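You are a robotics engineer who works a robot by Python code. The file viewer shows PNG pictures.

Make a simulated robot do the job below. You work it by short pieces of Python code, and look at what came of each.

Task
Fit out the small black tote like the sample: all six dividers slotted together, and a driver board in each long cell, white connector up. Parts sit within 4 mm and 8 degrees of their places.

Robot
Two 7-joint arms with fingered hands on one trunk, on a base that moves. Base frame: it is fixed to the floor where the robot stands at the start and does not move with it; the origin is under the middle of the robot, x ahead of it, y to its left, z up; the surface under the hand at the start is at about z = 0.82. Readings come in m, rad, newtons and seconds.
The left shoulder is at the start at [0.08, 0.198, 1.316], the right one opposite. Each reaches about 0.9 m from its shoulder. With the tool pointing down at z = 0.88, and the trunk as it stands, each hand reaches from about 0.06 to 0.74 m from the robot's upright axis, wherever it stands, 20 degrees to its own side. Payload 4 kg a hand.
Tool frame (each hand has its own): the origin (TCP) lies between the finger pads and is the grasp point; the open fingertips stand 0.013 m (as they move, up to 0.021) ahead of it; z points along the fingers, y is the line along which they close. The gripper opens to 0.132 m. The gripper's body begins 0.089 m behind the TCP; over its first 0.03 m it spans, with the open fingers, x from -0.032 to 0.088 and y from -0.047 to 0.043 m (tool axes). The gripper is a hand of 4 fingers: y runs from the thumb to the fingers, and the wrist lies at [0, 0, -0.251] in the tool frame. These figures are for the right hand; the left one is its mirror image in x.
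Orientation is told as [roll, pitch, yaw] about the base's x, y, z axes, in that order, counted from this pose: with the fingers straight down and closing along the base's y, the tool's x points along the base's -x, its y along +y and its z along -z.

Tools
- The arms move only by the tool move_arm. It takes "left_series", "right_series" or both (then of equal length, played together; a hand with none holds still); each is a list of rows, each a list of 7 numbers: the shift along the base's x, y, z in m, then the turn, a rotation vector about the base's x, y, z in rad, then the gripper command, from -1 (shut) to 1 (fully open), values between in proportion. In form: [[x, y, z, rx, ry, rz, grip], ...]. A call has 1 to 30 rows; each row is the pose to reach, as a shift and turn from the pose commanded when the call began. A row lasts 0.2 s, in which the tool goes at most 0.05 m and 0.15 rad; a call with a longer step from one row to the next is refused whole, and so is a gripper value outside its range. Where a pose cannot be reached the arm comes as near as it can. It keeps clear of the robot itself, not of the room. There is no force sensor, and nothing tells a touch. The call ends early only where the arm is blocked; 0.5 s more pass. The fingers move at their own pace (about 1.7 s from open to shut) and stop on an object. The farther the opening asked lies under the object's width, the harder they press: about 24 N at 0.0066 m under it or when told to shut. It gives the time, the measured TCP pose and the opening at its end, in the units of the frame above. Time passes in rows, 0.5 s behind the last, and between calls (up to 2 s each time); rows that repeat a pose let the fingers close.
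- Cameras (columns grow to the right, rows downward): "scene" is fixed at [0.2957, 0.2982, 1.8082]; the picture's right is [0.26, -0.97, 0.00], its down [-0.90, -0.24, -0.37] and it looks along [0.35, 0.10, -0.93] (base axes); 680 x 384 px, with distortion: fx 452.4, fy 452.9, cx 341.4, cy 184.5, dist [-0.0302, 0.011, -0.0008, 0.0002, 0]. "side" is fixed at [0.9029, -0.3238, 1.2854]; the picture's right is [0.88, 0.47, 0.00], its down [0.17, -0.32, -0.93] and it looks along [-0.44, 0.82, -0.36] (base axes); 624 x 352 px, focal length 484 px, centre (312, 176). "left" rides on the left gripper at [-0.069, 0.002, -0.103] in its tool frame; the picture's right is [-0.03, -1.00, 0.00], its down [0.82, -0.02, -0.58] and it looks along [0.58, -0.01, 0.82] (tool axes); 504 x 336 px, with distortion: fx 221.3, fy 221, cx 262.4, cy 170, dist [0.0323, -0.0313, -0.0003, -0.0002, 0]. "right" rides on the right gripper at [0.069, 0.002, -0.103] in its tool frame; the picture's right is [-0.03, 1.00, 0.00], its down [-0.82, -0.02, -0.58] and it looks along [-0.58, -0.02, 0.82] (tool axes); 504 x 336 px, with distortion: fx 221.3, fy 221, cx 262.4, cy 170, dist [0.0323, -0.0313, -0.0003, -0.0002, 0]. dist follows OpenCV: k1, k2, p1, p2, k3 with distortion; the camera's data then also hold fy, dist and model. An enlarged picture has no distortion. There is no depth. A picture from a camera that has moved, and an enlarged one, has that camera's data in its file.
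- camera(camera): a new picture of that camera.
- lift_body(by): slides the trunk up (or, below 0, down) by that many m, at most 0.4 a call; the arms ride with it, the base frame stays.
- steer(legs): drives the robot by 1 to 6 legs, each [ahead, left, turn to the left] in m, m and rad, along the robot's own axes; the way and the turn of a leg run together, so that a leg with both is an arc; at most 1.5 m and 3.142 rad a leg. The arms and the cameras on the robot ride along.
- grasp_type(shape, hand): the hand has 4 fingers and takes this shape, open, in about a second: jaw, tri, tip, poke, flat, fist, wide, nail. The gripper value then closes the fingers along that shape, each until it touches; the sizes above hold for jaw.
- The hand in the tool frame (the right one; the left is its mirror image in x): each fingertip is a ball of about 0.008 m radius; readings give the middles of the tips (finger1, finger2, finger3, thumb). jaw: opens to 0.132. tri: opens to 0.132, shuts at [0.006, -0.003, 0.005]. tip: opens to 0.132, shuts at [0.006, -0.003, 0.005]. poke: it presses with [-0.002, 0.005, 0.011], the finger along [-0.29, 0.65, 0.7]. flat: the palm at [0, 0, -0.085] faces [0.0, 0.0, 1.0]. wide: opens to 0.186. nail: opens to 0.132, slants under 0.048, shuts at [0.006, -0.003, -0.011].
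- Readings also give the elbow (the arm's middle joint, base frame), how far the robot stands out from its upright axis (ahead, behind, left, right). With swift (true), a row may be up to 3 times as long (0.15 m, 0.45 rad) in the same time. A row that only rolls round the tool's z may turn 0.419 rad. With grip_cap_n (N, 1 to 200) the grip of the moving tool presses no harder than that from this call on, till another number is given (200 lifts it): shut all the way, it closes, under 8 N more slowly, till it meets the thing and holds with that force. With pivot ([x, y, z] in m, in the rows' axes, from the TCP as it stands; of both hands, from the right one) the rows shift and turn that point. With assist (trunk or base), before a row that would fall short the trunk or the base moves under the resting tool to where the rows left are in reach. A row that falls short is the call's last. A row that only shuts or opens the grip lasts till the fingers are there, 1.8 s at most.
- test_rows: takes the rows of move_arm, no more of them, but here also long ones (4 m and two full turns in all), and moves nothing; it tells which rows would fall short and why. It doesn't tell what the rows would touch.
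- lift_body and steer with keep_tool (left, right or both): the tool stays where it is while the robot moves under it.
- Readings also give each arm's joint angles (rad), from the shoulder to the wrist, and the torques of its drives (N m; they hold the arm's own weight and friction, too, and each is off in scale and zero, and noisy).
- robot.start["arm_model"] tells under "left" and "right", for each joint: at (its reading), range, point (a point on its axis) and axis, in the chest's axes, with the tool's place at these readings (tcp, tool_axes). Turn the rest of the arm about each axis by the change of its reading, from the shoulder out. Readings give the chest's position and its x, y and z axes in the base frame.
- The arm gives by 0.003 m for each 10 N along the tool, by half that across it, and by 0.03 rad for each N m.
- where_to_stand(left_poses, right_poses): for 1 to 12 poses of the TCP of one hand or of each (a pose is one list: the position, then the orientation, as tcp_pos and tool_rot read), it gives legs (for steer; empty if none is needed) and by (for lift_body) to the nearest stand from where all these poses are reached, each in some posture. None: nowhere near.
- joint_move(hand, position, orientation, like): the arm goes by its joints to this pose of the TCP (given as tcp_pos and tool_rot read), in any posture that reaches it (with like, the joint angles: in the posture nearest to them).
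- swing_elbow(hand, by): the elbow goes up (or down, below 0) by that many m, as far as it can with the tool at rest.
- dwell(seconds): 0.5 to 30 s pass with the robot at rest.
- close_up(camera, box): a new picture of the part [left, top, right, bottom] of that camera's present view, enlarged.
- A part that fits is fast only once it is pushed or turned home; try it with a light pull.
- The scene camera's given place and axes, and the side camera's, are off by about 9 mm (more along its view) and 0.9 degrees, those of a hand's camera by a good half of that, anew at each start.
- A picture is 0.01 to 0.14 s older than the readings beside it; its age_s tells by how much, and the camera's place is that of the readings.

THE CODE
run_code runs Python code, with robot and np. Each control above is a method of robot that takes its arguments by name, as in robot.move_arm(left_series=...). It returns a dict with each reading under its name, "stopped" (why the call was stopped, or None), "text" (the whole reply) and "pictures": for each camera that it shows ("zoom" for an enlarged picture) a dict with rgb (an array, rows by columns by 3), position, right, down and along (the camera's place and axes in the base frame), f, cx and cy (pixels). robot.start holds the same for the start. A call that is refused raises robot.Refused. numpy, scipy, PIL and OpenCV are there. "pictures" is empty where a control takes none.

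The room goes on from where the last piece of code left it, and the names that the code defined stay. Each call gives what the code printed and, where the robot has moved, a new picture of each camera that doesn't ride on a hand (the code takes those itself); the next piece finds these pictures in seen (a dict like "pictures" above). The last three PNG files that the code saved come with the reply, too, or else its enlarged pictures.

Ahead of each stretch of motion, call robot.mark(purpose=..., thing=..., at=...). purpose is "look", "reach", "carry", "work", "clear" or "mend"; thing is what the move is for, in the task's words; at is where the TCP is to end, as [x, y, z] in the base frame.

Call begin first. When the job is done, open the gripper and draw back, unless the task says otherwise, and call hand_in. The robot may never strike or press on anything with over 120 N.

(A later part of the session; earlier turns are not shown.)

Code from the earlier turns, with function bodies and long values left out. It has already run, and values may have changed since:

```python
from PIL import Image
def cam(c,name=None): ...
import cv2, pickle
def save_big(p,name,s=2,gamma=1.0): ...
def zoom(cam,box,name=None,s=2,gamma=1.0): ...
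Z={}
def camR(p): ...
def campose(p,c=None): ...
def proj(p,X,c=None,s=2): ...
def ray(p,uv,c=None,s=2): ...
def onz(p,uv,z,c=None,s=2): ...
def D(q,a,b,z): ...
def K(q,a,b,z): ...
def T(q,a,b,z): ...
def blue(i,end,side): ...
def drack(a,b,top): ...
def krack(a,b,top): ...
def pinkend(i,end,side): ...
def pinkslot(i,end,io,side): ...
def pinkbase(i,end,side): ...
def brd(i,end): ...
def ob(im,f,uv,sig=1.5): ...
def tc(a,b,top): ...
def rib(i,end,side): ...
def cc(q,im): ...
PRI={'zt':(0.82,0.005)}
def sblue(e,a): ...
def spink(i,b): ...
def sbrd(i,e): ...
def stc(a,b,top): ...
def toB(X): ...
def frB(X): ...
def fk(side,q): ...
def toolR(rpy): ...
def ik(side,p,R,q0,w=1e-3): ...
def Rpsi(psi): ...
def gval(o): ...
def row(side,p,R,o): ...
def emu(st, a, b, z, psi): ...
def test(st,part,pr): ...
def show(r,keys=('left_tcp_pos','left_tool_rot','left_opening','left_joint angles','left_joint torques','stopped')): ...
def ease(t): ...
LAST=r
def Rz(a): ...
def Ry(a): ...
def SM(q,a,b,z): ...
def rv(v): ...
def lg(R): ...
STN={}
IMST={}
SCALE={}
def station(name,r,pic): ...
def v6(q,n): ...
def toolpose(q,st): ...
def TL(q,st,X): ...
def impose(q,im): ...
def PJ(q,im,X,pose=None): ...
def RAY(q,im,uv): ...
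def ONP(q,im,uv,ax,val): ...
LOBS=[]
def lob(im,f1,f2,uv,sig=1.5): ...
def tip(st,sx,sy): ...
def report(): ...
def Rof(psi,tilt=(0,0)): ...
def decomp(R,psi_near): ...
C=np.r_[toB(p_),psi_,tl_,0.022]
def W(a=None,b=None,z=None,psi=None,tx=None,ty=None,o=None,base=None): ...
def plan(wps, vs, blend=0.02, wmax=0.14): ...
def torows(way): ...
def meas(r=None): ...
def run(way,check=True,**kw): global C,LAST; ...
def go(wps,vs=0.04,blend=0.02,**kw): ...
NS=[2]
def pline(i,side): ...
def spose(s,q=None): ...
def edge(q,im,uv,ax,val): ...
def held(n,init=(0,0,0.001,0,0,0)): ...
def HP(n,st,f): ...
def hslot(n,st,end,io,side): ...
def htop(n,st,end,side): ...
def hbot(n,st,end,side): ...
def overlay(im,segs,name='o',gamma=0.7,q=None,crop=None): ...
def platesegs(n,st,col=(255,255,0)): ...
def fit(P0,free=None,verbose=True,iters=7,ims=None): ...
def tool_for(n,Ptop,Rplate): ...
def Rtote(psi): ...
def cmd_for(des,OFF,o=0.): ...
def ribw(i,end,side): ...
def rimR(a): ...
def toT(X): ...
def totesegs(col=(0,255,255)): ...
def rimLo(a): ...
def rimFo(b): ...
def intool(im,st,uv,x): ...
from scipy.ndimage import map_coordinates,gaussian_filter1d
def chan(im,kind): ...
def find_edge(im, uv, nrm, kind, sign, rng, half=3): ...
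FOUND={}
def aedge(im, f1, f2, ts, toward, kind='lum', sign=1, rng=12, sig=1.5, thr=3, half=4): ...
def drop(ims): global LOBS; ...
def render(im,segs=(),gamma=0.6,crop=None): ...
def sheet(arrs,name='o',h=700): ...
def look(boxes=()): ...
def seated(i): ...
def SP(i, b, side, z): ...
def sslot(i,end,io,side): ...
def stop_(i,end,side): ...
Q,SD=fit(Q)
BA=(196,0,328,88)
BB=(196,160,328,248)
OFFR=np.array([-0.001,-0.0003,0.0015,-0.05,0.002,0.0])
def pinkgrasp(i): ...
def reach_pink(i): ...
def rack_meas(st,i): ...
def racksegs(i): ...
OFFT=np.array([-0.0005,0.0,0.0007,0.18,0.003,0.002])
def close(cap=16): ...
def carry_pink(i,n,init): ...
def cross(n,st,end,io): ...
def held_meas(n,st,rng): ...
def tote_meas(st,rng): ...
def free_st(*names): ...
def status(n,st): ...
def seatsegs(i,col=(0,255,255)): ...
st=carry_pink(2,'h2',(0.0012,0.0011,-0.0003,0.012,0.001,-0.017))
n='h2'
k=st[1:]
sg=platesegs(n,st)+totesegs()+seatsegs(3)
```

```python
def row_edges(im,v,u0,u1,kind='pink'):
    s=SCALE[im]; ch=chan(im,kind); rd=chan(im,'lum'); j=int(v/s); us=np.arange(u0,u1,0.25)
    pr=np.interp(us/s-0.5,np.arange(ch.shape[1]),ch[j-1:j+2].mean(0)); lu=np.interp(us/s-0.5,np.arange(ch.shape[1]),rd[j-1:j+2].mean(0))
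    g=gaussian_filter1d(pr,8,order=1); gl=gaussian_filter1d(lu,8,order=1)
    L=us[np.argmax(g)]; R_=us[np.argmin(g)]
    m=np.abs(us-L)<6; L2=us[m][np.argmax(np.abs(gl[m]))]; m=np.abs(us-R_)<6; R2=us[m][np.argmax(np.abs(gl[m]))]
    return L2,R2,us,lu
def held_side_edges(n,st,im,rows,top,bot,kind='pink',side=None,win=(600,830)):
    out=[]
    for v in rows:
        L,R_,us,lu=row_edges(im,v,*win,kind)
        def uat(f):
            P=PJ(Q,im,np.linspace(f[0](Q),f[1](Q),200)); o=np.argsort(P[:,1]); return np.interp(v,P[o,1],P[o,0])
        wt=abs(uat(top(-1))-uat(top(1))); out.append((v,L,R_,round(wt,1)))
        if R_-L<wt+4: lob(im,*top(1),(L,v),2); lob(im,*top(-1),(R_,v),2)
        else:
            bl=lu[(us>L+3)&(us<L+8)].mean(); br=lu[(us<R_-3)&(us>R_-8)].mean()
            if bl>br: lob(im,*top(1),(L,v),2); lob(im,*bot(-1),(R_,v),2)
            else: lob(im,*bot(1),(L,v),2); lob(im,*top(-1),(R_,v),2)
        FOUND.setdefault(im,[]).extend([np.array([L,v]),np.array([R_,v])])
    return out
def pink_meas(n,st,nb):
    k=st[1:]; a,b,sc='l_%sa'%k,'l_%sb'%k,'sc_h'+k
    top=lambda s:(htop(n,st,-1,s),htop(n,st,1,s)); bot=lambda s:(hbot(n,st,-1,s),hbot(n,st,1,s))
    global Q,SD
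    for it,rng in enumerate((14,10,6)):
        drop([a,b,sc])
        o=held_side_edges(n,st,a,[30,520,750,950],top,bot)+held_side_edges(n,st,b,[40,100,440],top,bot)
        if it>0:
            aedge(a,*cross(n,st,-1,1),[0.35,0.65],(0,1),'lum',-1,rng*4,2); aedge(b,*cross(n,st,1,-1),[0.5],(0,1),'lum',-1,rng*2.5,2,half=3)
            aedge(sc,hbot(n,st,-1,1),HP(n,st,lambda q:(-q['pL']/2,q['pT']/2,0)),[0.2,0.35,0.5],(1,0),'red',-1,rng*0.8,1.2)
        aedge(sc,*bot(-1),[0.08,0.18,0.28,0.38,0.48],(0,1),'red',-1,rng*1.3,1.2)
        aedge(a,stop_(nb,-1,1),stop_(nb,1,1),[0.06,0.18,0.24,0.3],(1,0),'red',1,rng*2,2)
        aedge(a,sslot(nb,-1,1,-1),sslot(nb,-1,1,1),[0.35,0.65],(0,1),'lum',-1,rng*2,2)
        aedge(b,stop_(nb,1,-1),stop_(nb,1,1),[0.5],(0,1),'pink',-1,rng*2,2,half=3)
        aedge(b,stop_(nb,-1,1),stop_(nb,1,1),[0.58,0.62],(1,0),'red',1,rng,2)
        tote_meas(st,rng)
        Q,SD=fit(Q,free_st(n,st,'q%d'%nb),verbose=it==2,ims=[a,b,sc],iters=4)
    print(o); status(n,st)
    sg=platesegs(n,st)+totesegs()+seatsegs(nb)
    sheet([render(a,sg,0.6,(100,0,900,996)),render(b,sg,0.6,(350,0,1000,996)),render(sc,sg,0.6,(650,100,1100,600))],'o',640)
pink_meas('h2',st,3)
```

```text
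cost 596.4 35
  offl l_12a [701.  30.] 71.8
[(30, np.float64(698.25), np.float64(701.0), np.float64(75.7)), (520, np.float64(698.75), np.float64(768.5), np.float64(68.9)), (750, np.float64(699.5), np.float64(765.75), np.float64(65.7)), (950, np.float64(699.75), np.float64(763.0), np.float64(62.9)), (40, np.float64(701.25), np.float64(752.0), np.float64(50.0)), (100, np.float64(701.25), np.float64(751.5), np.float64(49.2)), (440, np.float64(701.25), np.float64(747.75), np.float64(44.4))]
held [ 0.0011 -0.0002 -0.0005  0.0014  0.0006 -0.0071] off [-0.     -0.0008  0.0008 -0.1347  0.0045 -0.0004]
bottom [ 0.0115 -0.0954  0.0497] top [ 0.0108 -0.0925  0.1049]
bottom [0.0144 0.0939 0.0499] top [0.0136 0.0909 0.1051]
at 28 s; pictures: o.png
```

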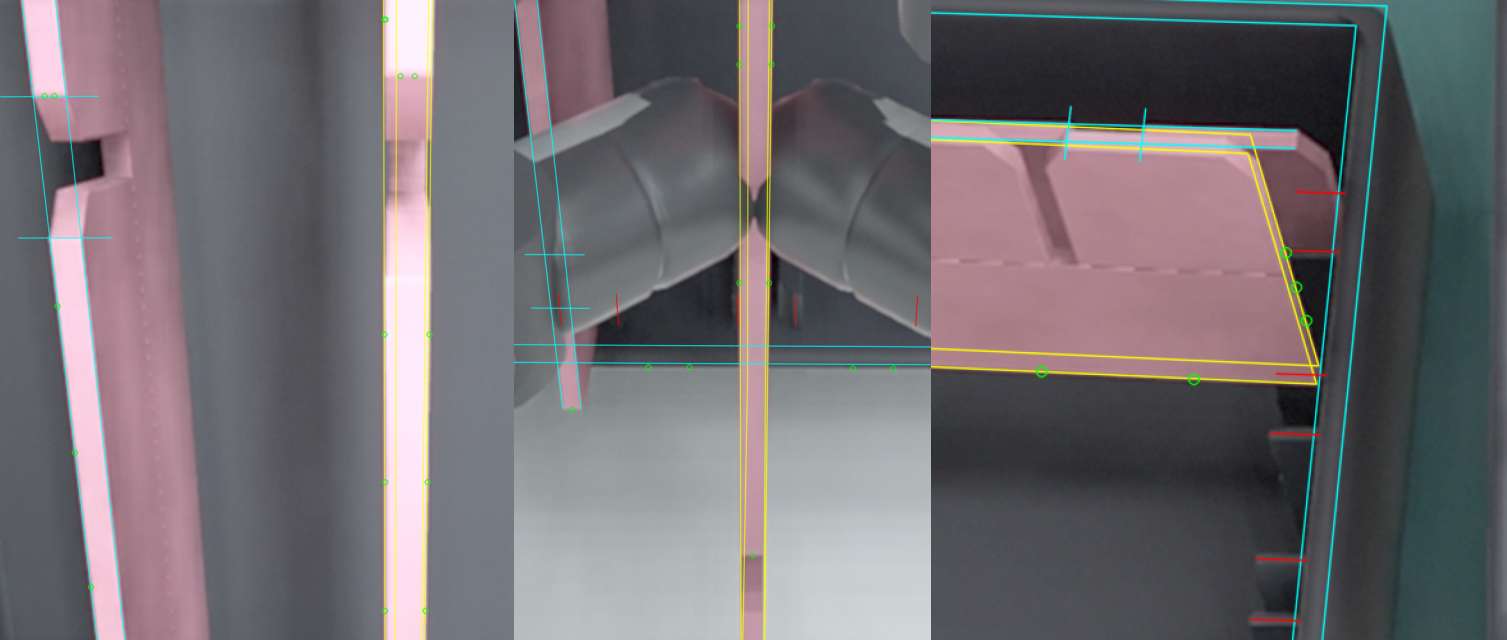

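```python
def held_side_edges(n,st,im,rows,top,bot,kind='pink',side=None,win=(600,830)):
    out=[]
    for v in rows:
        L,R_,us,lu=row_edges(im,v,*win,kind)
        def uat(f):
            P=PJ(Q,im,np.linspace(f[0](Q),f[1](Q),200)); o=np.argsort(P[:,1]); return np.interp(v,P[o,1],P[o,0])
        wt=abs(uat(top(-1))-uat(top(1)))
        if R_-L<0.8*wt: continue
        if R_-L<wt+5: lob(im,*top(1),(L,v),2); lob(im,*top(-1),(R_,v),2)
        else:
            bl=lu[(us>L+3)&(us<L+8)].mean(); br=lu[(us<R_-3)&(us>R_-8)].mean()
            if bl>br: lob(im,*top(1),(L,v),2); lob(im,*bot(-1),(R_,v),2)
            else: lob(im,*bot(1),(L,v),2); lob(im,*top(-1),(R_,v),2)
        FOUND.setdefault(im,[]).extend([np.array([L,v]),np.array([R_,v])])
    return out
pink_meas('h2',st,3)
def align_pink(i,n,st,zb,db=0.0002):
    OFF=spose(st)-STN[st]['C'][:6]
    des=tool_for(n,T(Q,(i-1.5)*Q['rp'],db,zb+Q['pH']),Rtote(-90)); return cmd_for(des,OFF)
def look_pink():
    st=look([BA,BB]); Z['sc_h'+st[1:]]=zoom('scene',[205,92,295,142]); return st
go([align_pink(2,'h2',st,0.0468)],0.01)
st=look_pink(); pink_meas('h2',st,3)
```

```text
cost 1.8 33
[]
held [ 0.0011 -0.0002 -0.0008  0.0054 -0.0034 -0.0061] off [-0.     -0.0008  0.0008 -0.1567  0.0043 -0.0005]
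bottom [ 0.0111 -0.0956  0.0503] top [ 0.0107 -0.0925  0.1056]
bottom [0.0143 0.0937 0.0498] top [0.0138 0.0909 0.105 ]
t 28.5 rows 1 cmd [  0.8871   0.5013   0.9211 -90.2066  -0.0009  -0.0048   0.    ] meas-cmd [ 0.0001 -0.0005  0.0001 -0.1317  0.0008 -0.0012  0.0004] open 0.0004
s13 pose [0.8873 0.5005 0.9209] -90.3 [-0.0001 -0.0068]
cost 1.0 33
[]
held [ 0.0011 -0.0002 -0.0007 -0.0021 -0.0009 -0.006 ] off [ 0.0002 -0.0003 -0.0003 -0.0919  0.0018 -0.0019]
bottom [ 0.0139 -0.094   0.0456] top [ 0.0134 -0.091   0.1009]
bottom [0.0137 0.0953 0.0456] top [0.0132 0.0923 0.1009]
at 29 s; pictures: scene, side, o.png
```

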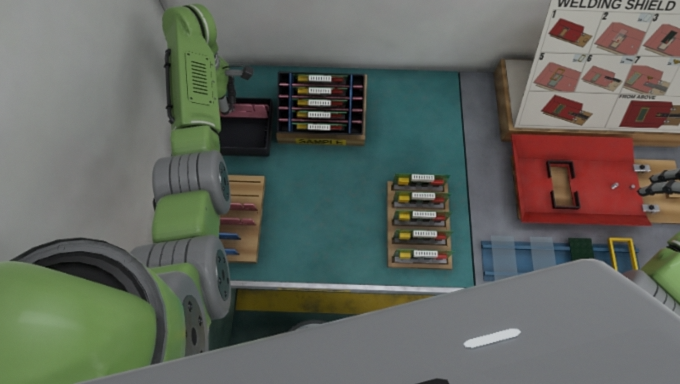

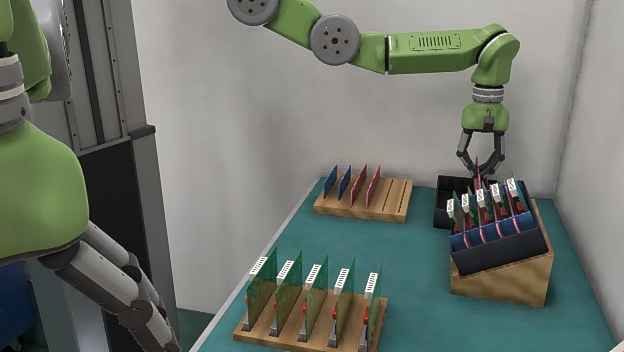

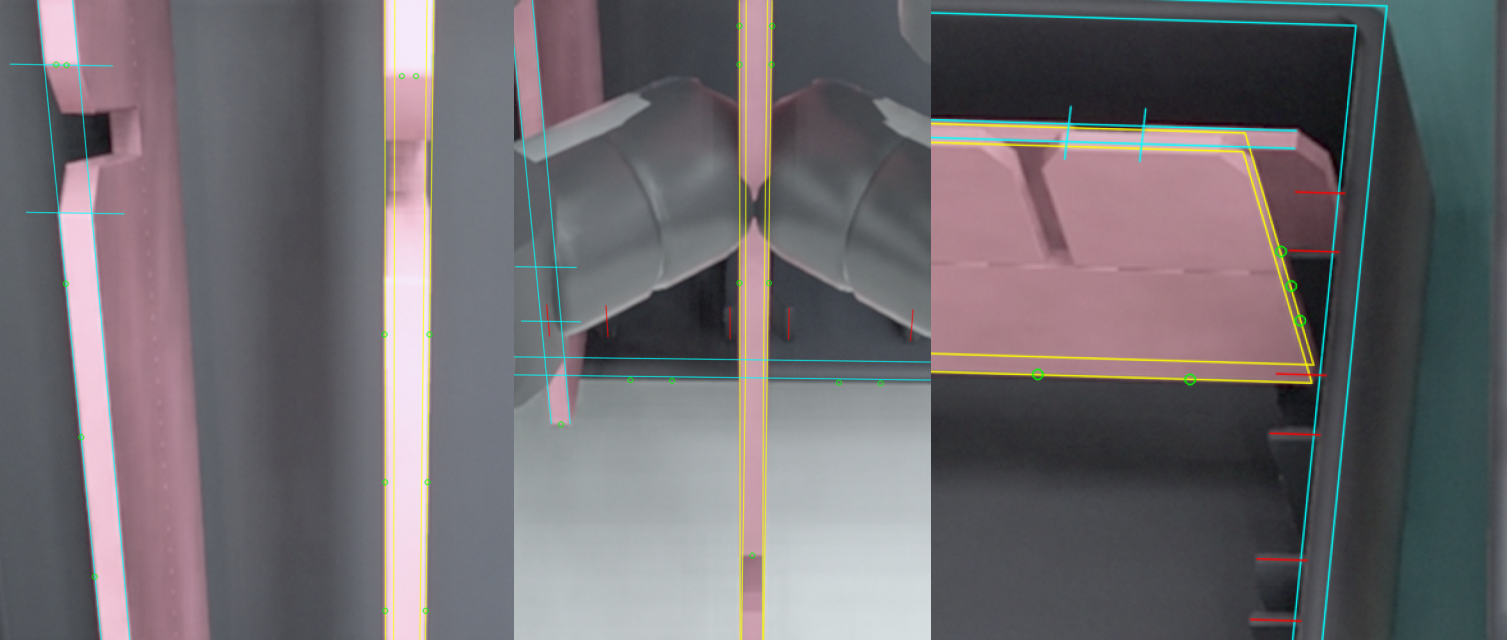

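```python
def enter_pink(i,n,st,nb):
    w=align_pink(i,n,st,0.033); w1=W(a=w[0],b=w[1],z=C[2]-0.0003)
    go([w1,W(z=w[2],base=w1)],[0.0006,0.004],blend=0.0002)
    st=look_pink(); pink_meas(n,st,nb); print(LAST['left_joint torques']); return st
st=enter_pink(2,'h2',st,3)
```

```text
t 29.8 rows 5 cmd [  0.8869   0.5008   0.9085 -90.2066  -0.0009  -0.0048   0.    ] meas-cmd [-0.0004 -0.0005  0.0008 -0.1317  0.0008 -0.0012  0.0004] open 0.0004
s14 pose [0.8858 0.5007 0.9101] -90.29 [ 0.0002 -0.0075]
cost 2.0 34
[]
held [ 0.0011 -0.0002 -0.0004 -0.0217  0.0036 -0.0056] off [-0.0008 -0.0003  0.0008 -0.0784  0.0006 -0.0026]
bottom [ 0.0138 -0.0943  0.0335] top [ 0.0122 -0.0915  0.0887]
bottom [0.0136 0.095  0.0341] top [0.012  0.0919 0.0893]
[-0.59, 16.96, 12.13, 5.46, 0.05, -0.11, 0.04]
at 30 s; pictures: scene, side, o.png
```

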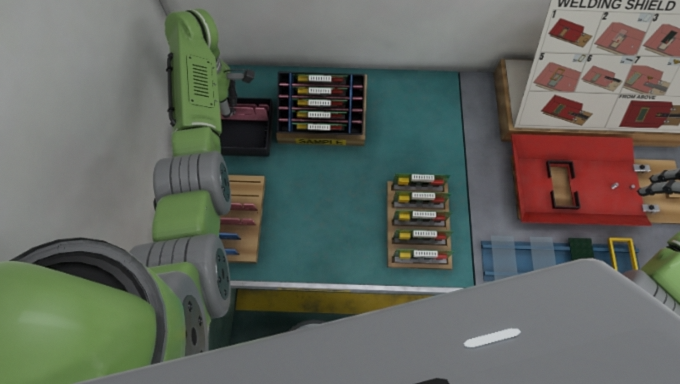

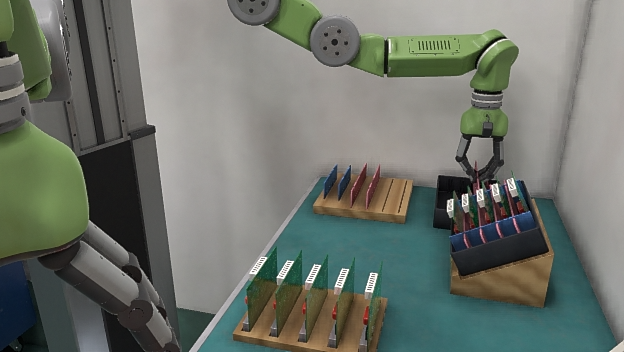

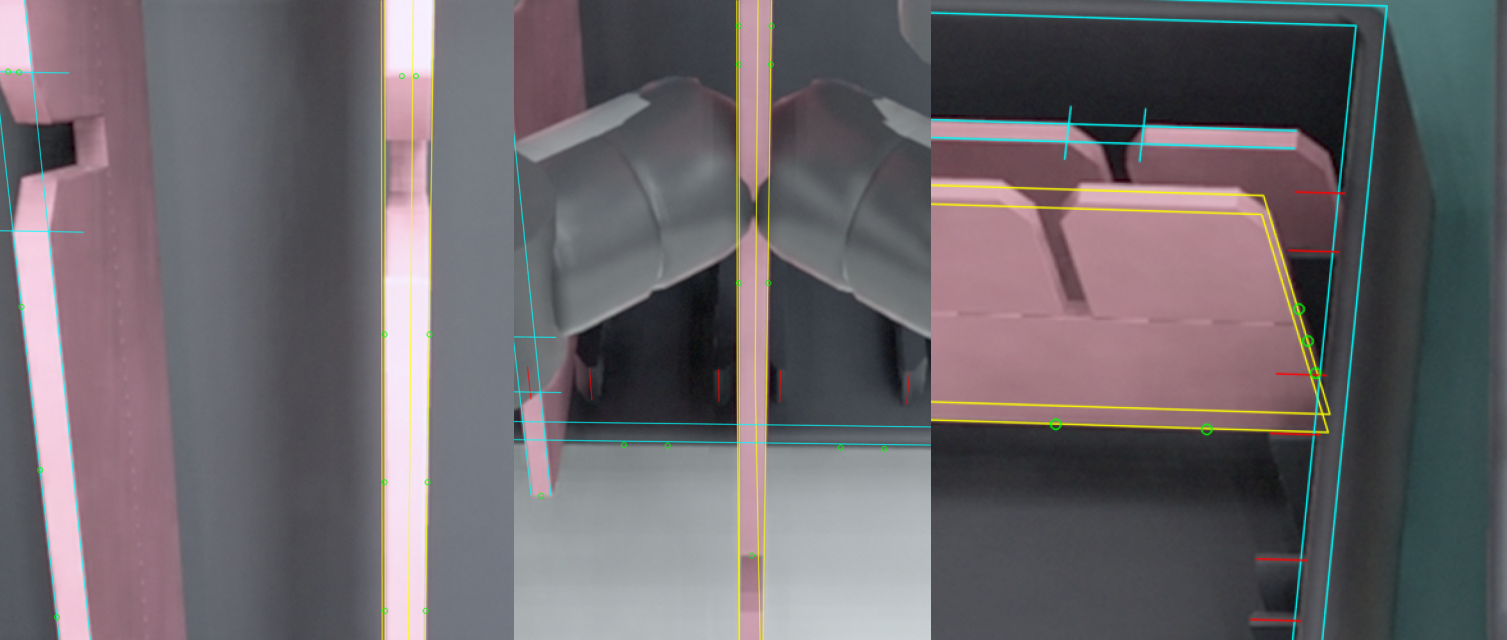

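```python
def seat_pink(i,n,st,gap):
    zb=np.mean([toT(hbot(n,st,e,0)(Q))[2] for e in (-1,1)])
    go([W(z=C[2]-(zb-Q['fl']-gap))],0.008)
    print(LAST['left_joint torques'])
    robot.mark(purpose='clear',thing='pink divider',at=[float(x) for x in frB(C[:3])])
    run([W(a=C[0]-0.001,o=0.008)])
    seated(i); st=look_pink(); k=st[1:]
    sg=seatsegs(i,(255,255,0))+seatsegs(i+1)+totesegs()
    sheet([render('l_%sa'%k,sg,0.6,(300,0,900,996)),render('l_%sb'%k,sg,0.6,(200,0,1100,996)),render('sc_h'+k,sg,0.6,(350,50,1100,650))],'o',600)
    return st
st=seat_pink(2,'h2',st,0.004)
```

```text
t 31.3 rows 5 cmd [  0.8869   0.5008   0.8817 -90.2066  -0.0009  -0.0048   0.    ] meas-cmd [-0.0013 -0.001   0.0012 -0.1317  0.0008 -0.0012  0.0004] open 0.0004
[-0.21, 15.87, 11.98, 5.76, -0.02, 0.01, -0.04]
t 32.0 rows 1 cmd [  0.8859   0.5008   0.8817 -90.2066  -0.0009  -0.0048   0.008 ] meas-cmd [-0.0011 -0.0023  0.0007 -0.1317  0.0008 -0.0012 -0.0045] open 0.0035
s15 pose [0.8856 0.499  0.882 ] -90.31 [-0.0002 -0.0072]
at 32 s; pictures: scene, side, o.png
```

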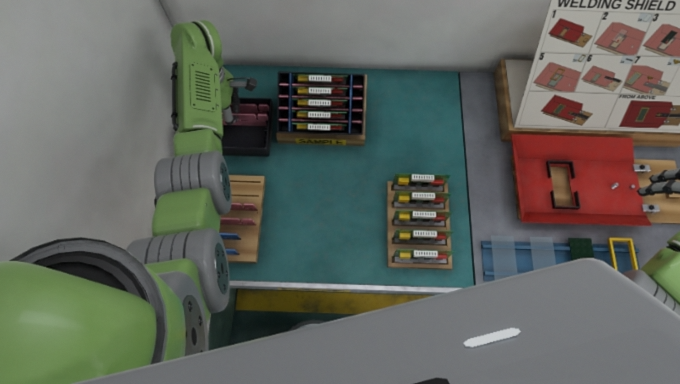

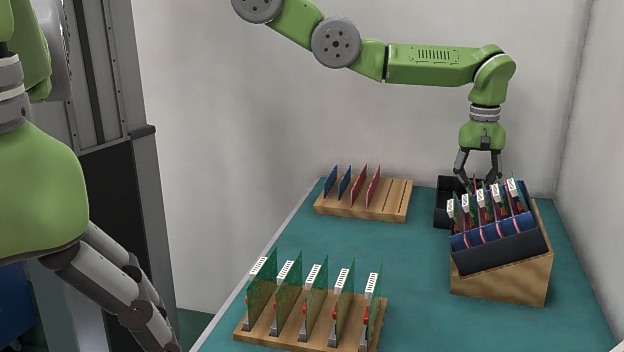

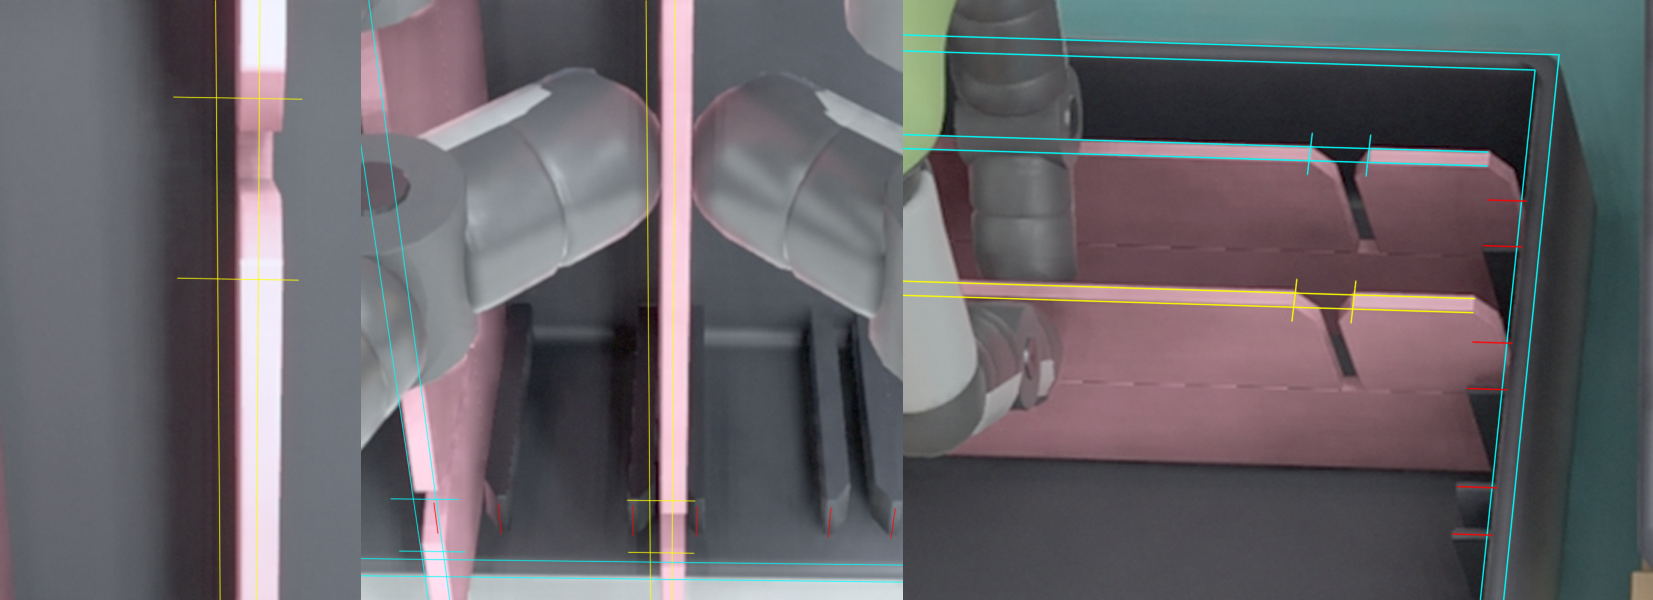

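```python
def check_seat(i):
    st=look_pink(); k=st[1:]
    sg=seatsegs(i,(255,255,0))+seatsegs(i+1)+totesegs()
    sheet([render('l_%sa'%k,sg,0.6,(400,0,900,996)),render('l_%sb'%k,sg,0.6,(300,0,1000,996)),render('sc_h'+k,sg,0.6,(600,150,1100,650))],'o',500)
r=robot.camera(camera='left'); print([k for k in r]); print(r['text'])
check_seat(2)
```

```text
['stopped', 'text', 'taken', 'pictures']
taken
s16 pose [0.8856 0.499  0.882 ] -90.31 [-0.0002 -0.0072]
at 32 s; pictures: o.png
```

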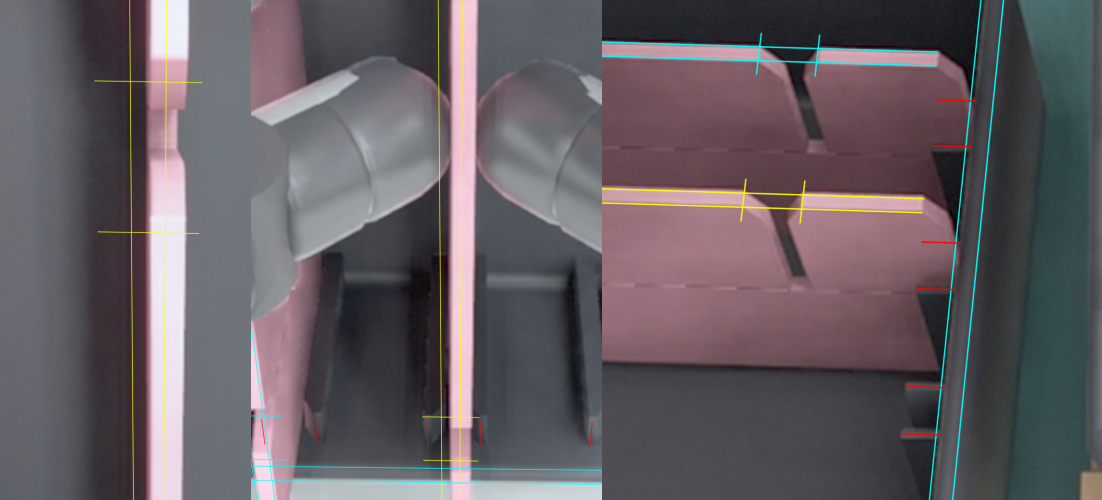

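```python
LAST=robot.dwell(seconds=0.5); print(LAST['left_opening'],LAST['t'])
check_seat(2)
import shutil; shutil.copy('o.png','p.png')
if LAST['left_opening']>0.006:
    st=reach_pink(1)
    sheet([render('l_%sa'%st[1:],racksegs(1),0.8,(450,0,1000,996)),render('l_%sb'%st[1:],racksegs(1),0.8,(350,0,1100,996))],'o',500)
```

```text
0.0044 32.5
s17 pose [0.8855 0.499  0.882 ] -90.31 [-0.0001 -0.007 ]
at 32 s; pictures: scene, side, o.png, p.png
```

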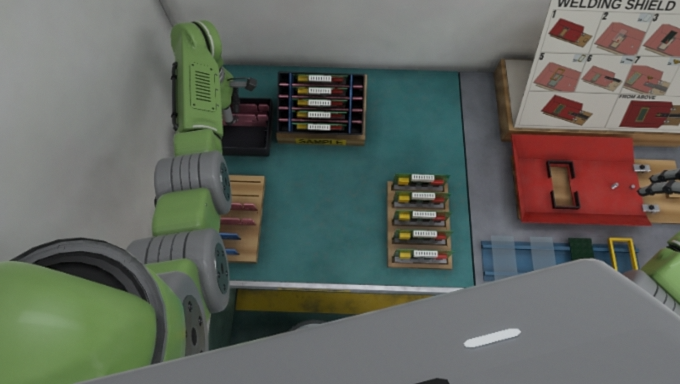

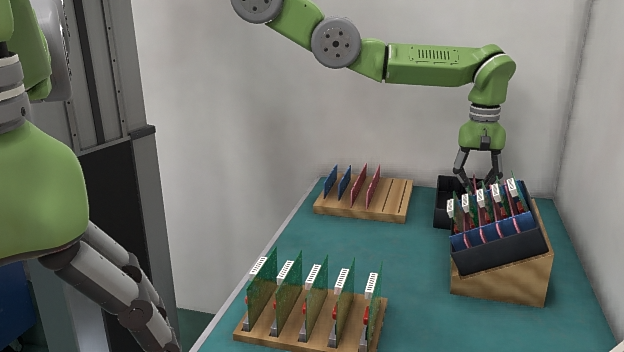

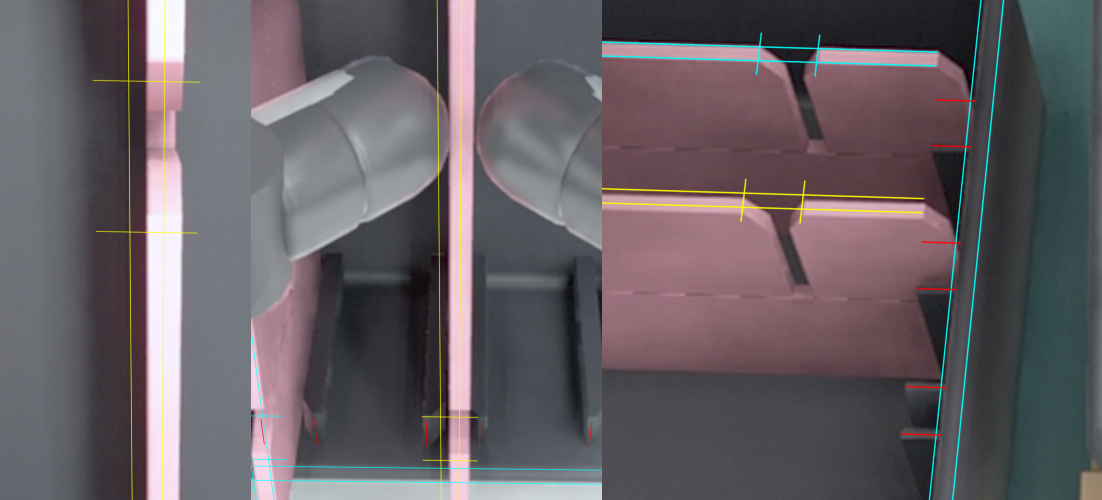

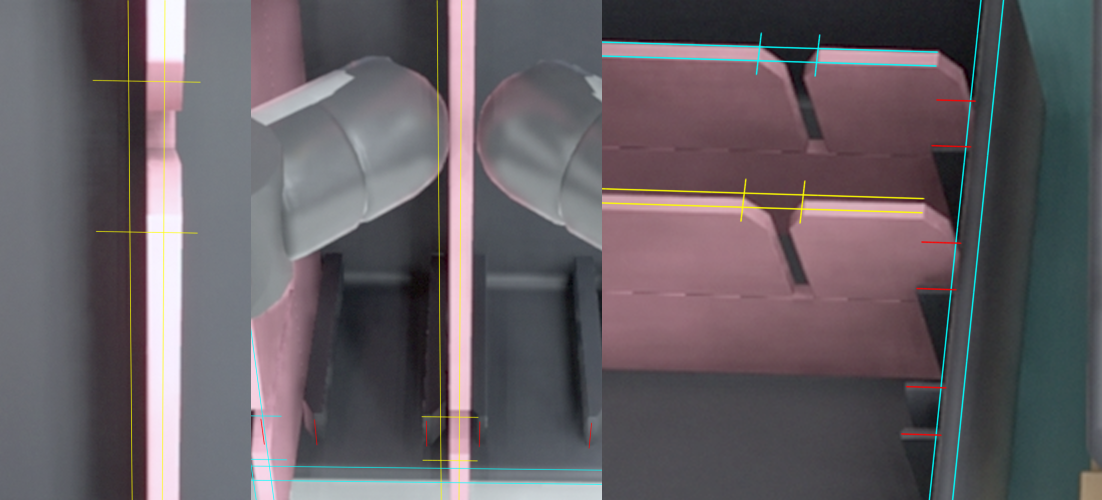

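```python
st=reach_pink(1); print(LAST['left_fingertips'])
sheet([render('l_%sa'%st[1:],racksegs(1),0.8,(450,0,1000,996)),render('l_%sb'%st[1:],racksegs(1),0.8,(350,0,1100,996))],'o',500)
```

```text
t 34.9 rows 10 cmd [  0.6639   0.5103   0.8791 -90.75    -0.002    0.       0.011 ] meas-cmd [-0.0014 -0.0013  0.0012 -0.1039  0.001  -0.001   0.0013] open 0.0123
s18 pose [0.6622 0.5094 0.8806] -90.84 [-0.0006 -0.0014]
[[-0.0182, 0.0126, 0.0045], [0.0183, 0.0134, 0.0046], [0.0181, -0.0131, 0.0047], [-0.018, -0.0144, 0.0054]]
at 35 s; pictures: scene, side, o.png
```

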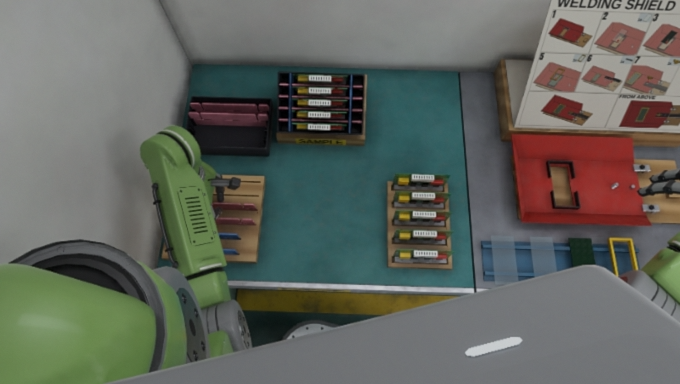

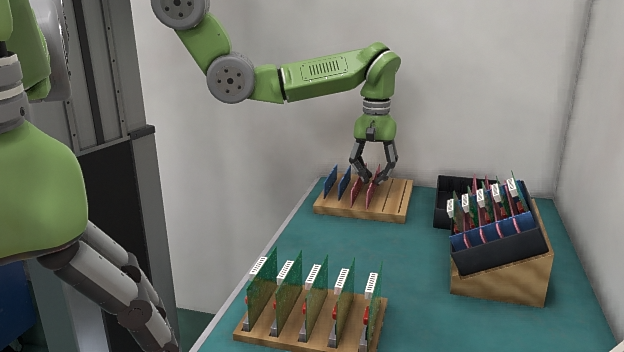

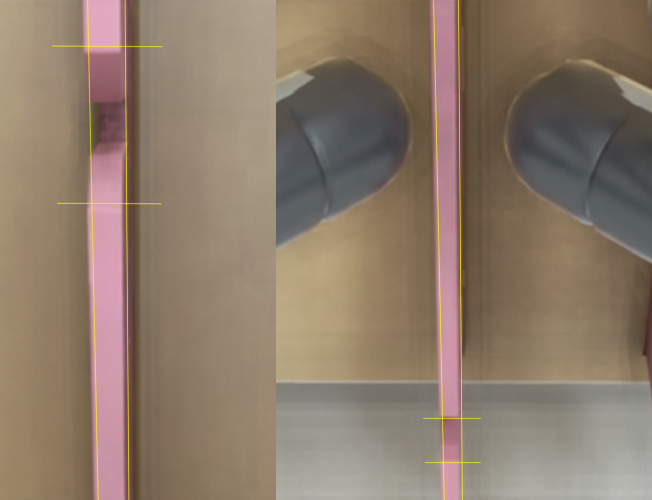

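```python
Z['sc_t2']=zoom('scene',[172,94,285,158])
def seat_meas(im,i,rng=10):
    aedge(im,stop_(i,-1,1),stop_(i,1,1),[0.03,0.07,0.2,0.35,0.5,0.65,0.8,0.93,0.97],(0,1),'red',1,rng,1.2)
    aedge(im,sslot(i,-1,1,-1),sslot(i,-1,1,1),[0.5],(1,0),'red',1,5,3,half=2)
seat_meas('sc_t2',2); seat_meas('sc_t2',3)
Q,SD=fit(Q,lambda k:k[:2] in('q2','q3'),ims=['sc_t2']); print({k:round(float(Q[k]),4) for k in Q if k[:2] in('q2','q3')})
close()
OFFT=np.array([-0.0002,-0.0005,0.0006,-0.1,0.003,-0.001])
st=carry_pink(1,'h1',(0.0011,0.0002,0.0005,-0.005,0.0,-0.010))
pink_meas('h1',st,2)
```

```text
cost 0.6 20
{'q3a': 0.0001, 'q3b': 0.0002, 'q3r': 0.0048, 'q3y': -0.0009, 'q2a': 0.0001, 'q2b': -0.0001, 'q2r': 0.0052, 'q2y': -0.0005}
t 36.2 rows 1 cmd [  0.6639   0.5103   0.8791 -90.75    -0.002    0.       0.    ] meas-cmd [-0.0022 -0.0008  0.0009 -0.1039  0.001  -0.001   0.0013] open 0.0013
t 38.9 rows 11 cmd [  0.8608   0.5009   0.9253 -90.4879  -0.003    0.006    0.    ] meas-cmd [-0.0004  0.0005  0.0024 -0.0221  0.004  -0.001   0.0013] open 0.0013
s19 pose [0.8606 0.5006 0.9273] -90.49 [0.0002 0.0054]
cost 4.8 29
[]
held [ 0.0015 -0.0004 -0.0001 -0.0157 -0.0075 -0.0043] off [-0.0005 -0.0001  0.0018 -0.0244  0.0043 -0.0004]
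bottom [-0.0138 -0.0942  0.0519] top [-0.0144 -0.0908  0.1071]
bottom [-0.013   0.0952  0.0507] top [-0.0136  0.0925  0.1059]
at 39 s; pictures: scene, side, o.png
```

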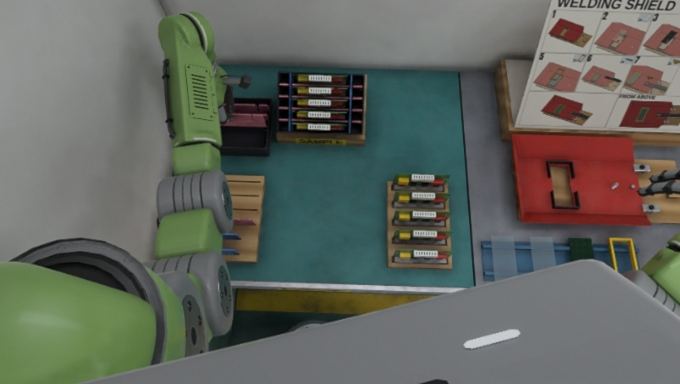

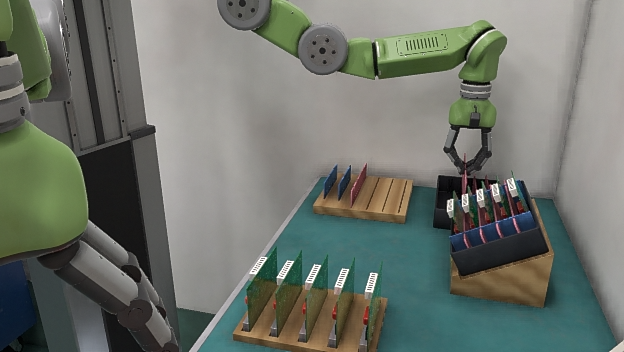

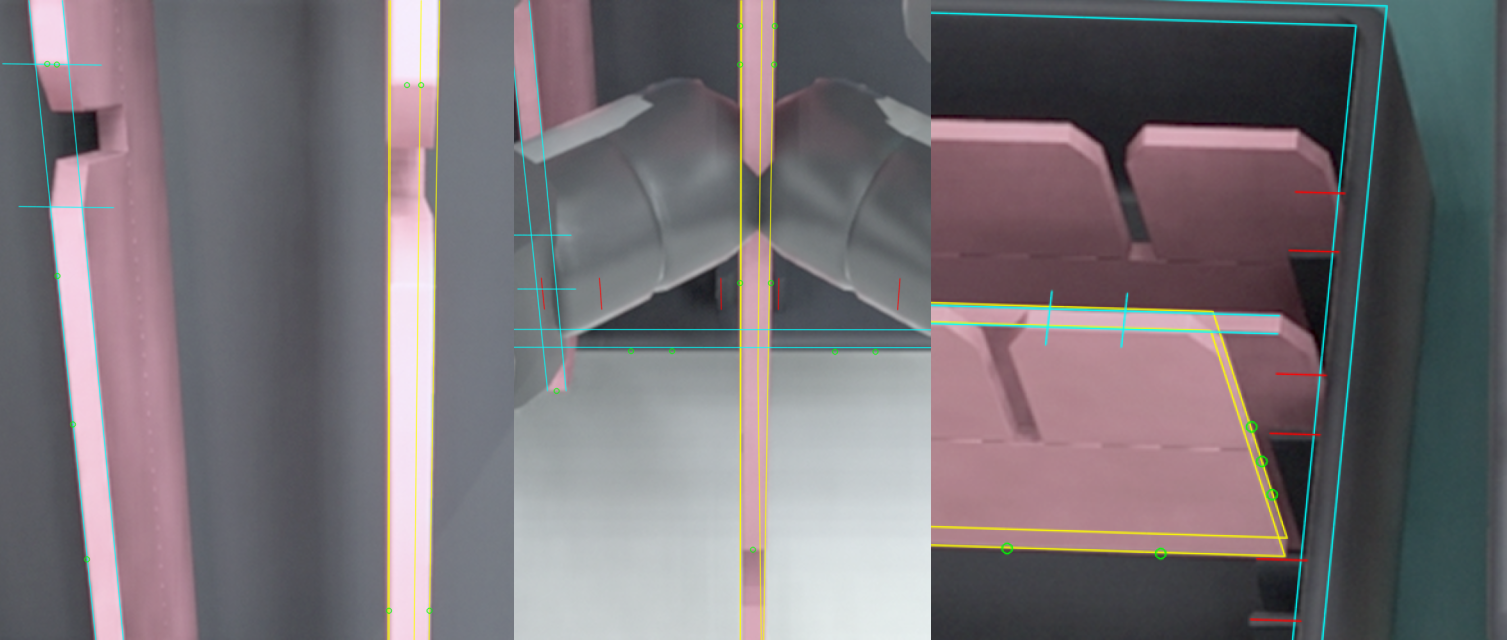

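```python
def centred(i,n,st):
    P=np.array([toT(hbot(n,st,e,0)(Q)) for e in (-1,1)])
    return abs(P[:,1].mean()-0.0002)<0.0009 and np.abs(P[:,0]-(i-1.5)*Q['rp']).max()<0.0013
go([align_pink(1,'h1',st,0.047,0.0)],0.01)
st=look_pink(); pink_meas('h1',st,2)
if centred(1,'h1',st): st=enter_pink(1,'h1',st,2)
```

```text
t 39.4 rows 1 cmd [  0.8617   0.5      0.921  -90.2358   0.0033   0.0161   0.    ] meas-cmd [-0.0006  0.0004  0.0015 -0.3885 -0.0021 -0.0001  0.0013] open 0.0013
s20 pose [0.8612 0.5    0.9217] -90.57 [0.0009 0.0157]
cost 4.5 29
[]
held [ 0.0015 -0.0004 -0.     -0.0142 -0.007  -0.0041] off [-0.0002  0.0004  0.0008 -0.3258 -0.0013 -0.0005]
bottom [-0.0133 -0.0944  0.0464] top [-0.0132 -0.0912  0.1016]
bottom [-0.0123  0.0949  0.0454] top [-0.0123  0.0922  0.1007]
t 40.7 rows 5 cmd [  0.8614   0.4997   0.9081 -90.2358   0.0033   0.0161   0.    ] meas-cmd [ 0.0006  0.0002  0.0013 -0.3886 -0.0022 -0.0021  0.0014] open 0.0014
s21 pose [0.8613 0.499  0.9094] -90.56 [0.0011 0.0135]
cost 1.6 32
[]
held [ 0.0015 -0.0004  0.0003 -0.0186  0.0002 -0.0064] off [-0.0001 -0.0002  0.001  -0.2669 -0.0018 -0.0025]
bottom [-0.0128 -0.095   0.0328] top [-0.0131 -0.0921  0.088 ]
bottom [-0.0124  0.0944  0.0331] top [-0.0127  0.0913  0.0883]
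[-0.93, 15.47, 11.84, 5.53, 0.11, -0.06, 0.01]
at 41 s; pictures: scene, side, o.png
```

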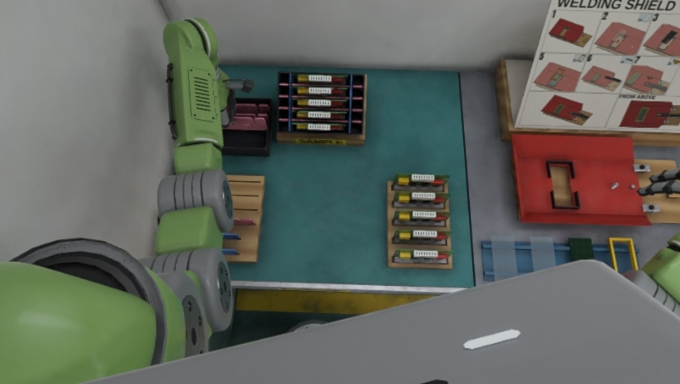

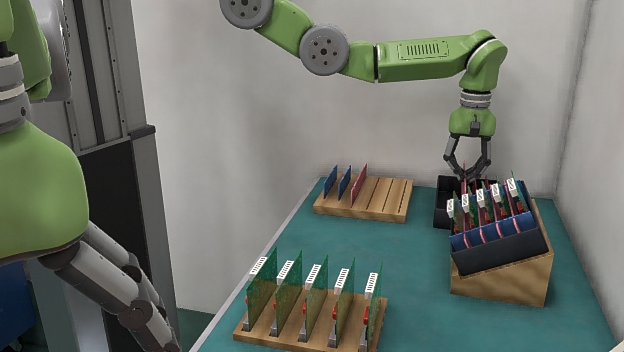

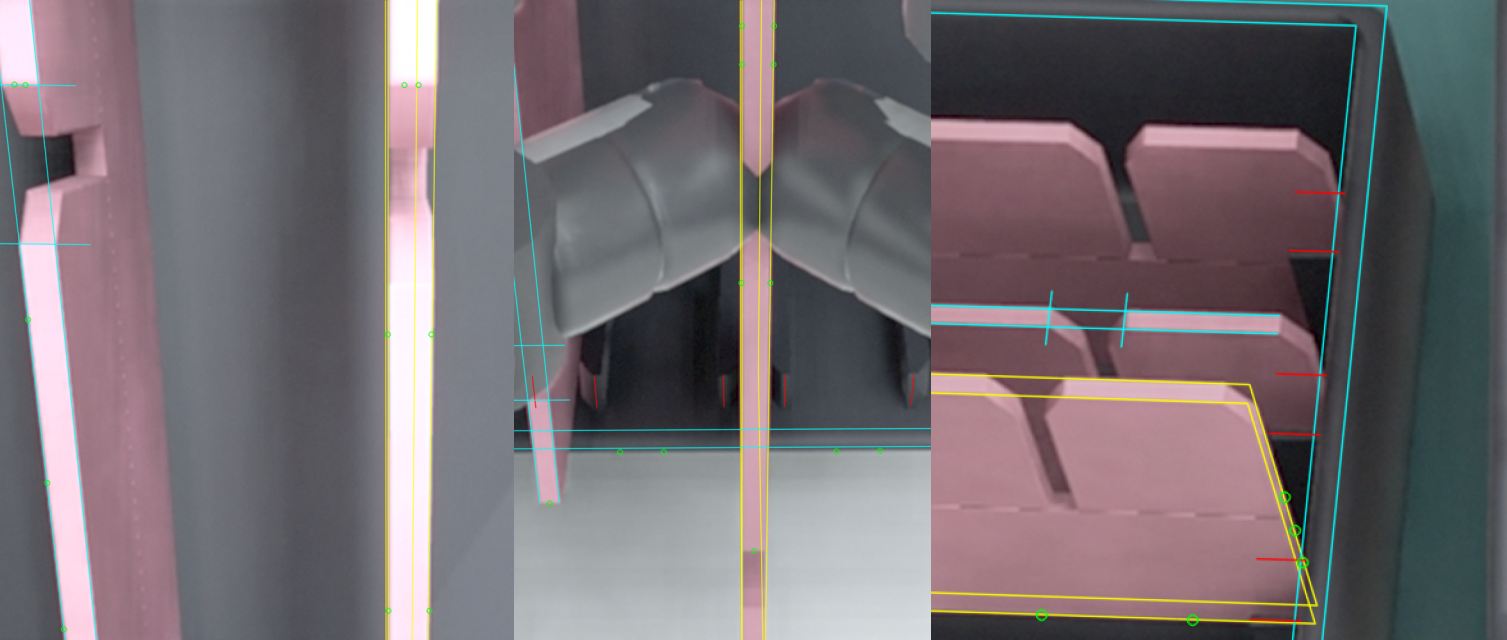

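```python
def seat_pink(i,n,st,gap):
    zb=np.mean([toT(hbot(n,st,e,0)(Q))[2] for e in (-1,1)])
    w=W(z=C[2]-(zb-Q['fl']-gap),a=C[0]-0.0003)
    go([w],0.008)
    robot.mark(purpose='clear',thing='pink divider',at=[float(x) for x in frB(C[:3])])
    run([W(o=0.009)],check=False)
    seated(i); st=look_pink(); k=st[1:]
    sg=seatsegs(i,(255,255,0))+seatsegs(i+1)+totesegs()
    sheet([render('l_%sb'%k,sg,0.6,(300,0,1000,996)),render('sc_h'+k,sg,0.6,(500,170,1100,770))],'p',450)
    return st
st=seat_pink(1,'h1',st,0.004)
if LAST['left_opening']>0.0042:
    OFFR=np.array([-0.0017,-0.0008,0.0013,0.2,0.002,-0.001])
    st=reach_pink(0)
    sheet([render('l_%sa'%st[1:],racksegs(0),0.8,(450,0,1000,996)),render('l_%sb'%st[1:],racksegs(0),0.8,(350,0,1100,996))],'o',450)
```

```text
t 42.2 rows 5 cmd [  0.8611   0.4997   0.8822 -90.2358   0.0033   0.0161   0.    ] meas-cmd [-0.0006 -0.0007  0.0006 -0.3894 -0.0042 -0.0021  0.0014] open 0.0014
t 43.5 rows 1 cmd [  0.8611   0.4997   0.8822 -90.2358   0.0033   0.0161   0.009 ] meas-cmd [-0.0007 -0.0011  0.0007 -0.3894 -0.0042 -0.0021  0.0004] open 0.0094
s22 pose [0.8606 0.4988 0.8833] -90.54 [0.0002 0.0131]
t 46.5 rows 10 cmd [  0.6305   0.5108   0.8793 -91.      -0.002    0.001    0.011 ] meas-cmd [-0.0007 -0.0009  0.001  -0.1407  0.0049 -0.0051  0.0016] open 0.0126
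s23 pose [0.6297 0.5099 0.8807] -91.12 [ 0.0034 -0.004 ]
at 47 s; pictures: scene, side, p.png, o.png
```

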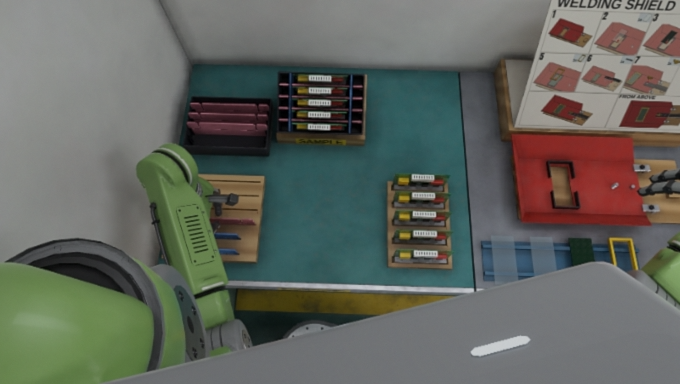

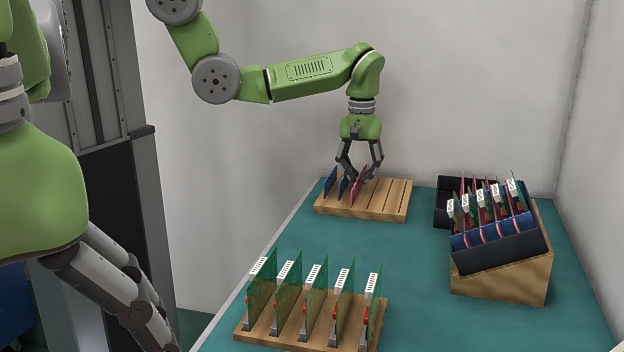

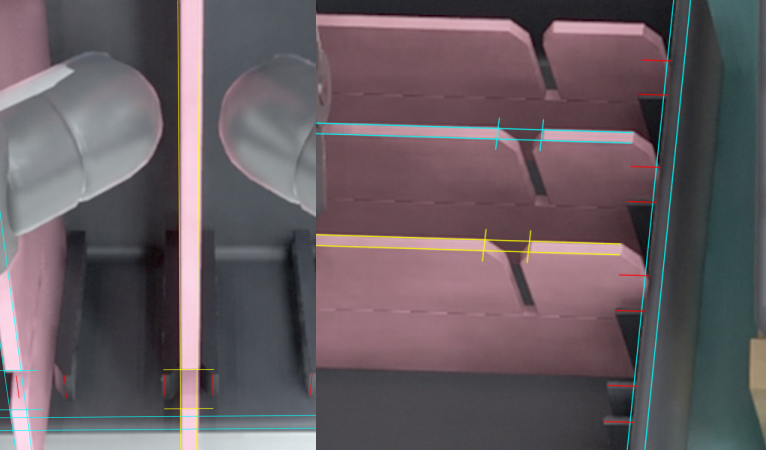

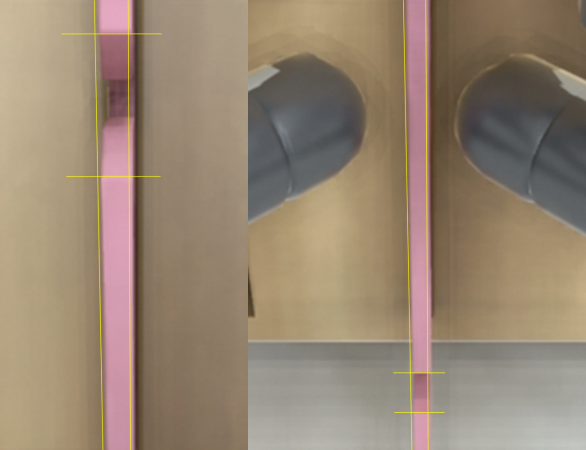

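```python
Z['sc_t3']=zoom('scene',[172,94,285,158])
for i in (1,2,3): seat_meas('sc_t3',i)
Q,SD=fit(Q,lambda k:k[:2] in('q1','q2','q3'),ims=['sc_t3']); print({k:round(float(Q[k]),4) for k in Q if k[:2] in('q1','q2','q3')})
def look_pink():
    st=look([BA,BB]); Z['sc_h'+st[1:]]=zoom('scene',[205,104,295,154]); return st
close()
OFFT=np.array([-0.0003,-0.0002,0.0012,-0.05,0.003,-0.001])
st=carry_pink(0,'h0',(0.0004,0.0,0.0003,-0.005,0.0,-0.007))
Z['sc_h'+st[1:]]=zoom('scene',[205,104,295,154])
pink_meas('h0',st,1)
```

```text
cost 1.2 30
{'q3a': 0.0001, 'q3b': 0.0002, 'q3r': 0.0047, 'q3y': -0.0008, 'q2a': -0.0002, 'q2b': -0.0001, 'q2r': -0.0101, 'q2y': -0.0006, 'q1a': 0.0, 'q1b': -0.0001, 'q1r': 0.0001, 'q1y': 0.0017}
t 47.6 rows 1 cmd [  0.6305   0.5108   0.8793 -91.      -0.002    0.001    0.    ] meas-cmd [-0.0008 -0.0008  0.0006 -0.1407  0.0049 -0.0051  0.    ] open 0.0
t 51.0 rows 11 cmd [  0.835    0.5013   0.9245 -90.366   -0.003    0.006    0.    ] meas-cmd [-0.0015 -0.0003  0.0004 -0.3161 -0.     -0.005   0.    ] open 0.0
s24 pose [0.8334 0.5003 0.925 ] -90.61 [-0.0033  0.0005]
cost 2.4 35
[]
held [-0.0002 -0.0001 -0.0001  0.0063 -0.0026 -0.0093] off [-0.001  -0.0002 -0.0001 -0.236   0.0011 -0.0052]
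bottom [-0.0404 -0.0955  0.049 ] top [-0.04   -0.0923  0.1043]
bottom [-0.0402  0.0938  0.0482] top [-0.0398  0.0911  0.1034]
at 51 s; pictures: scene, side, o.png
```

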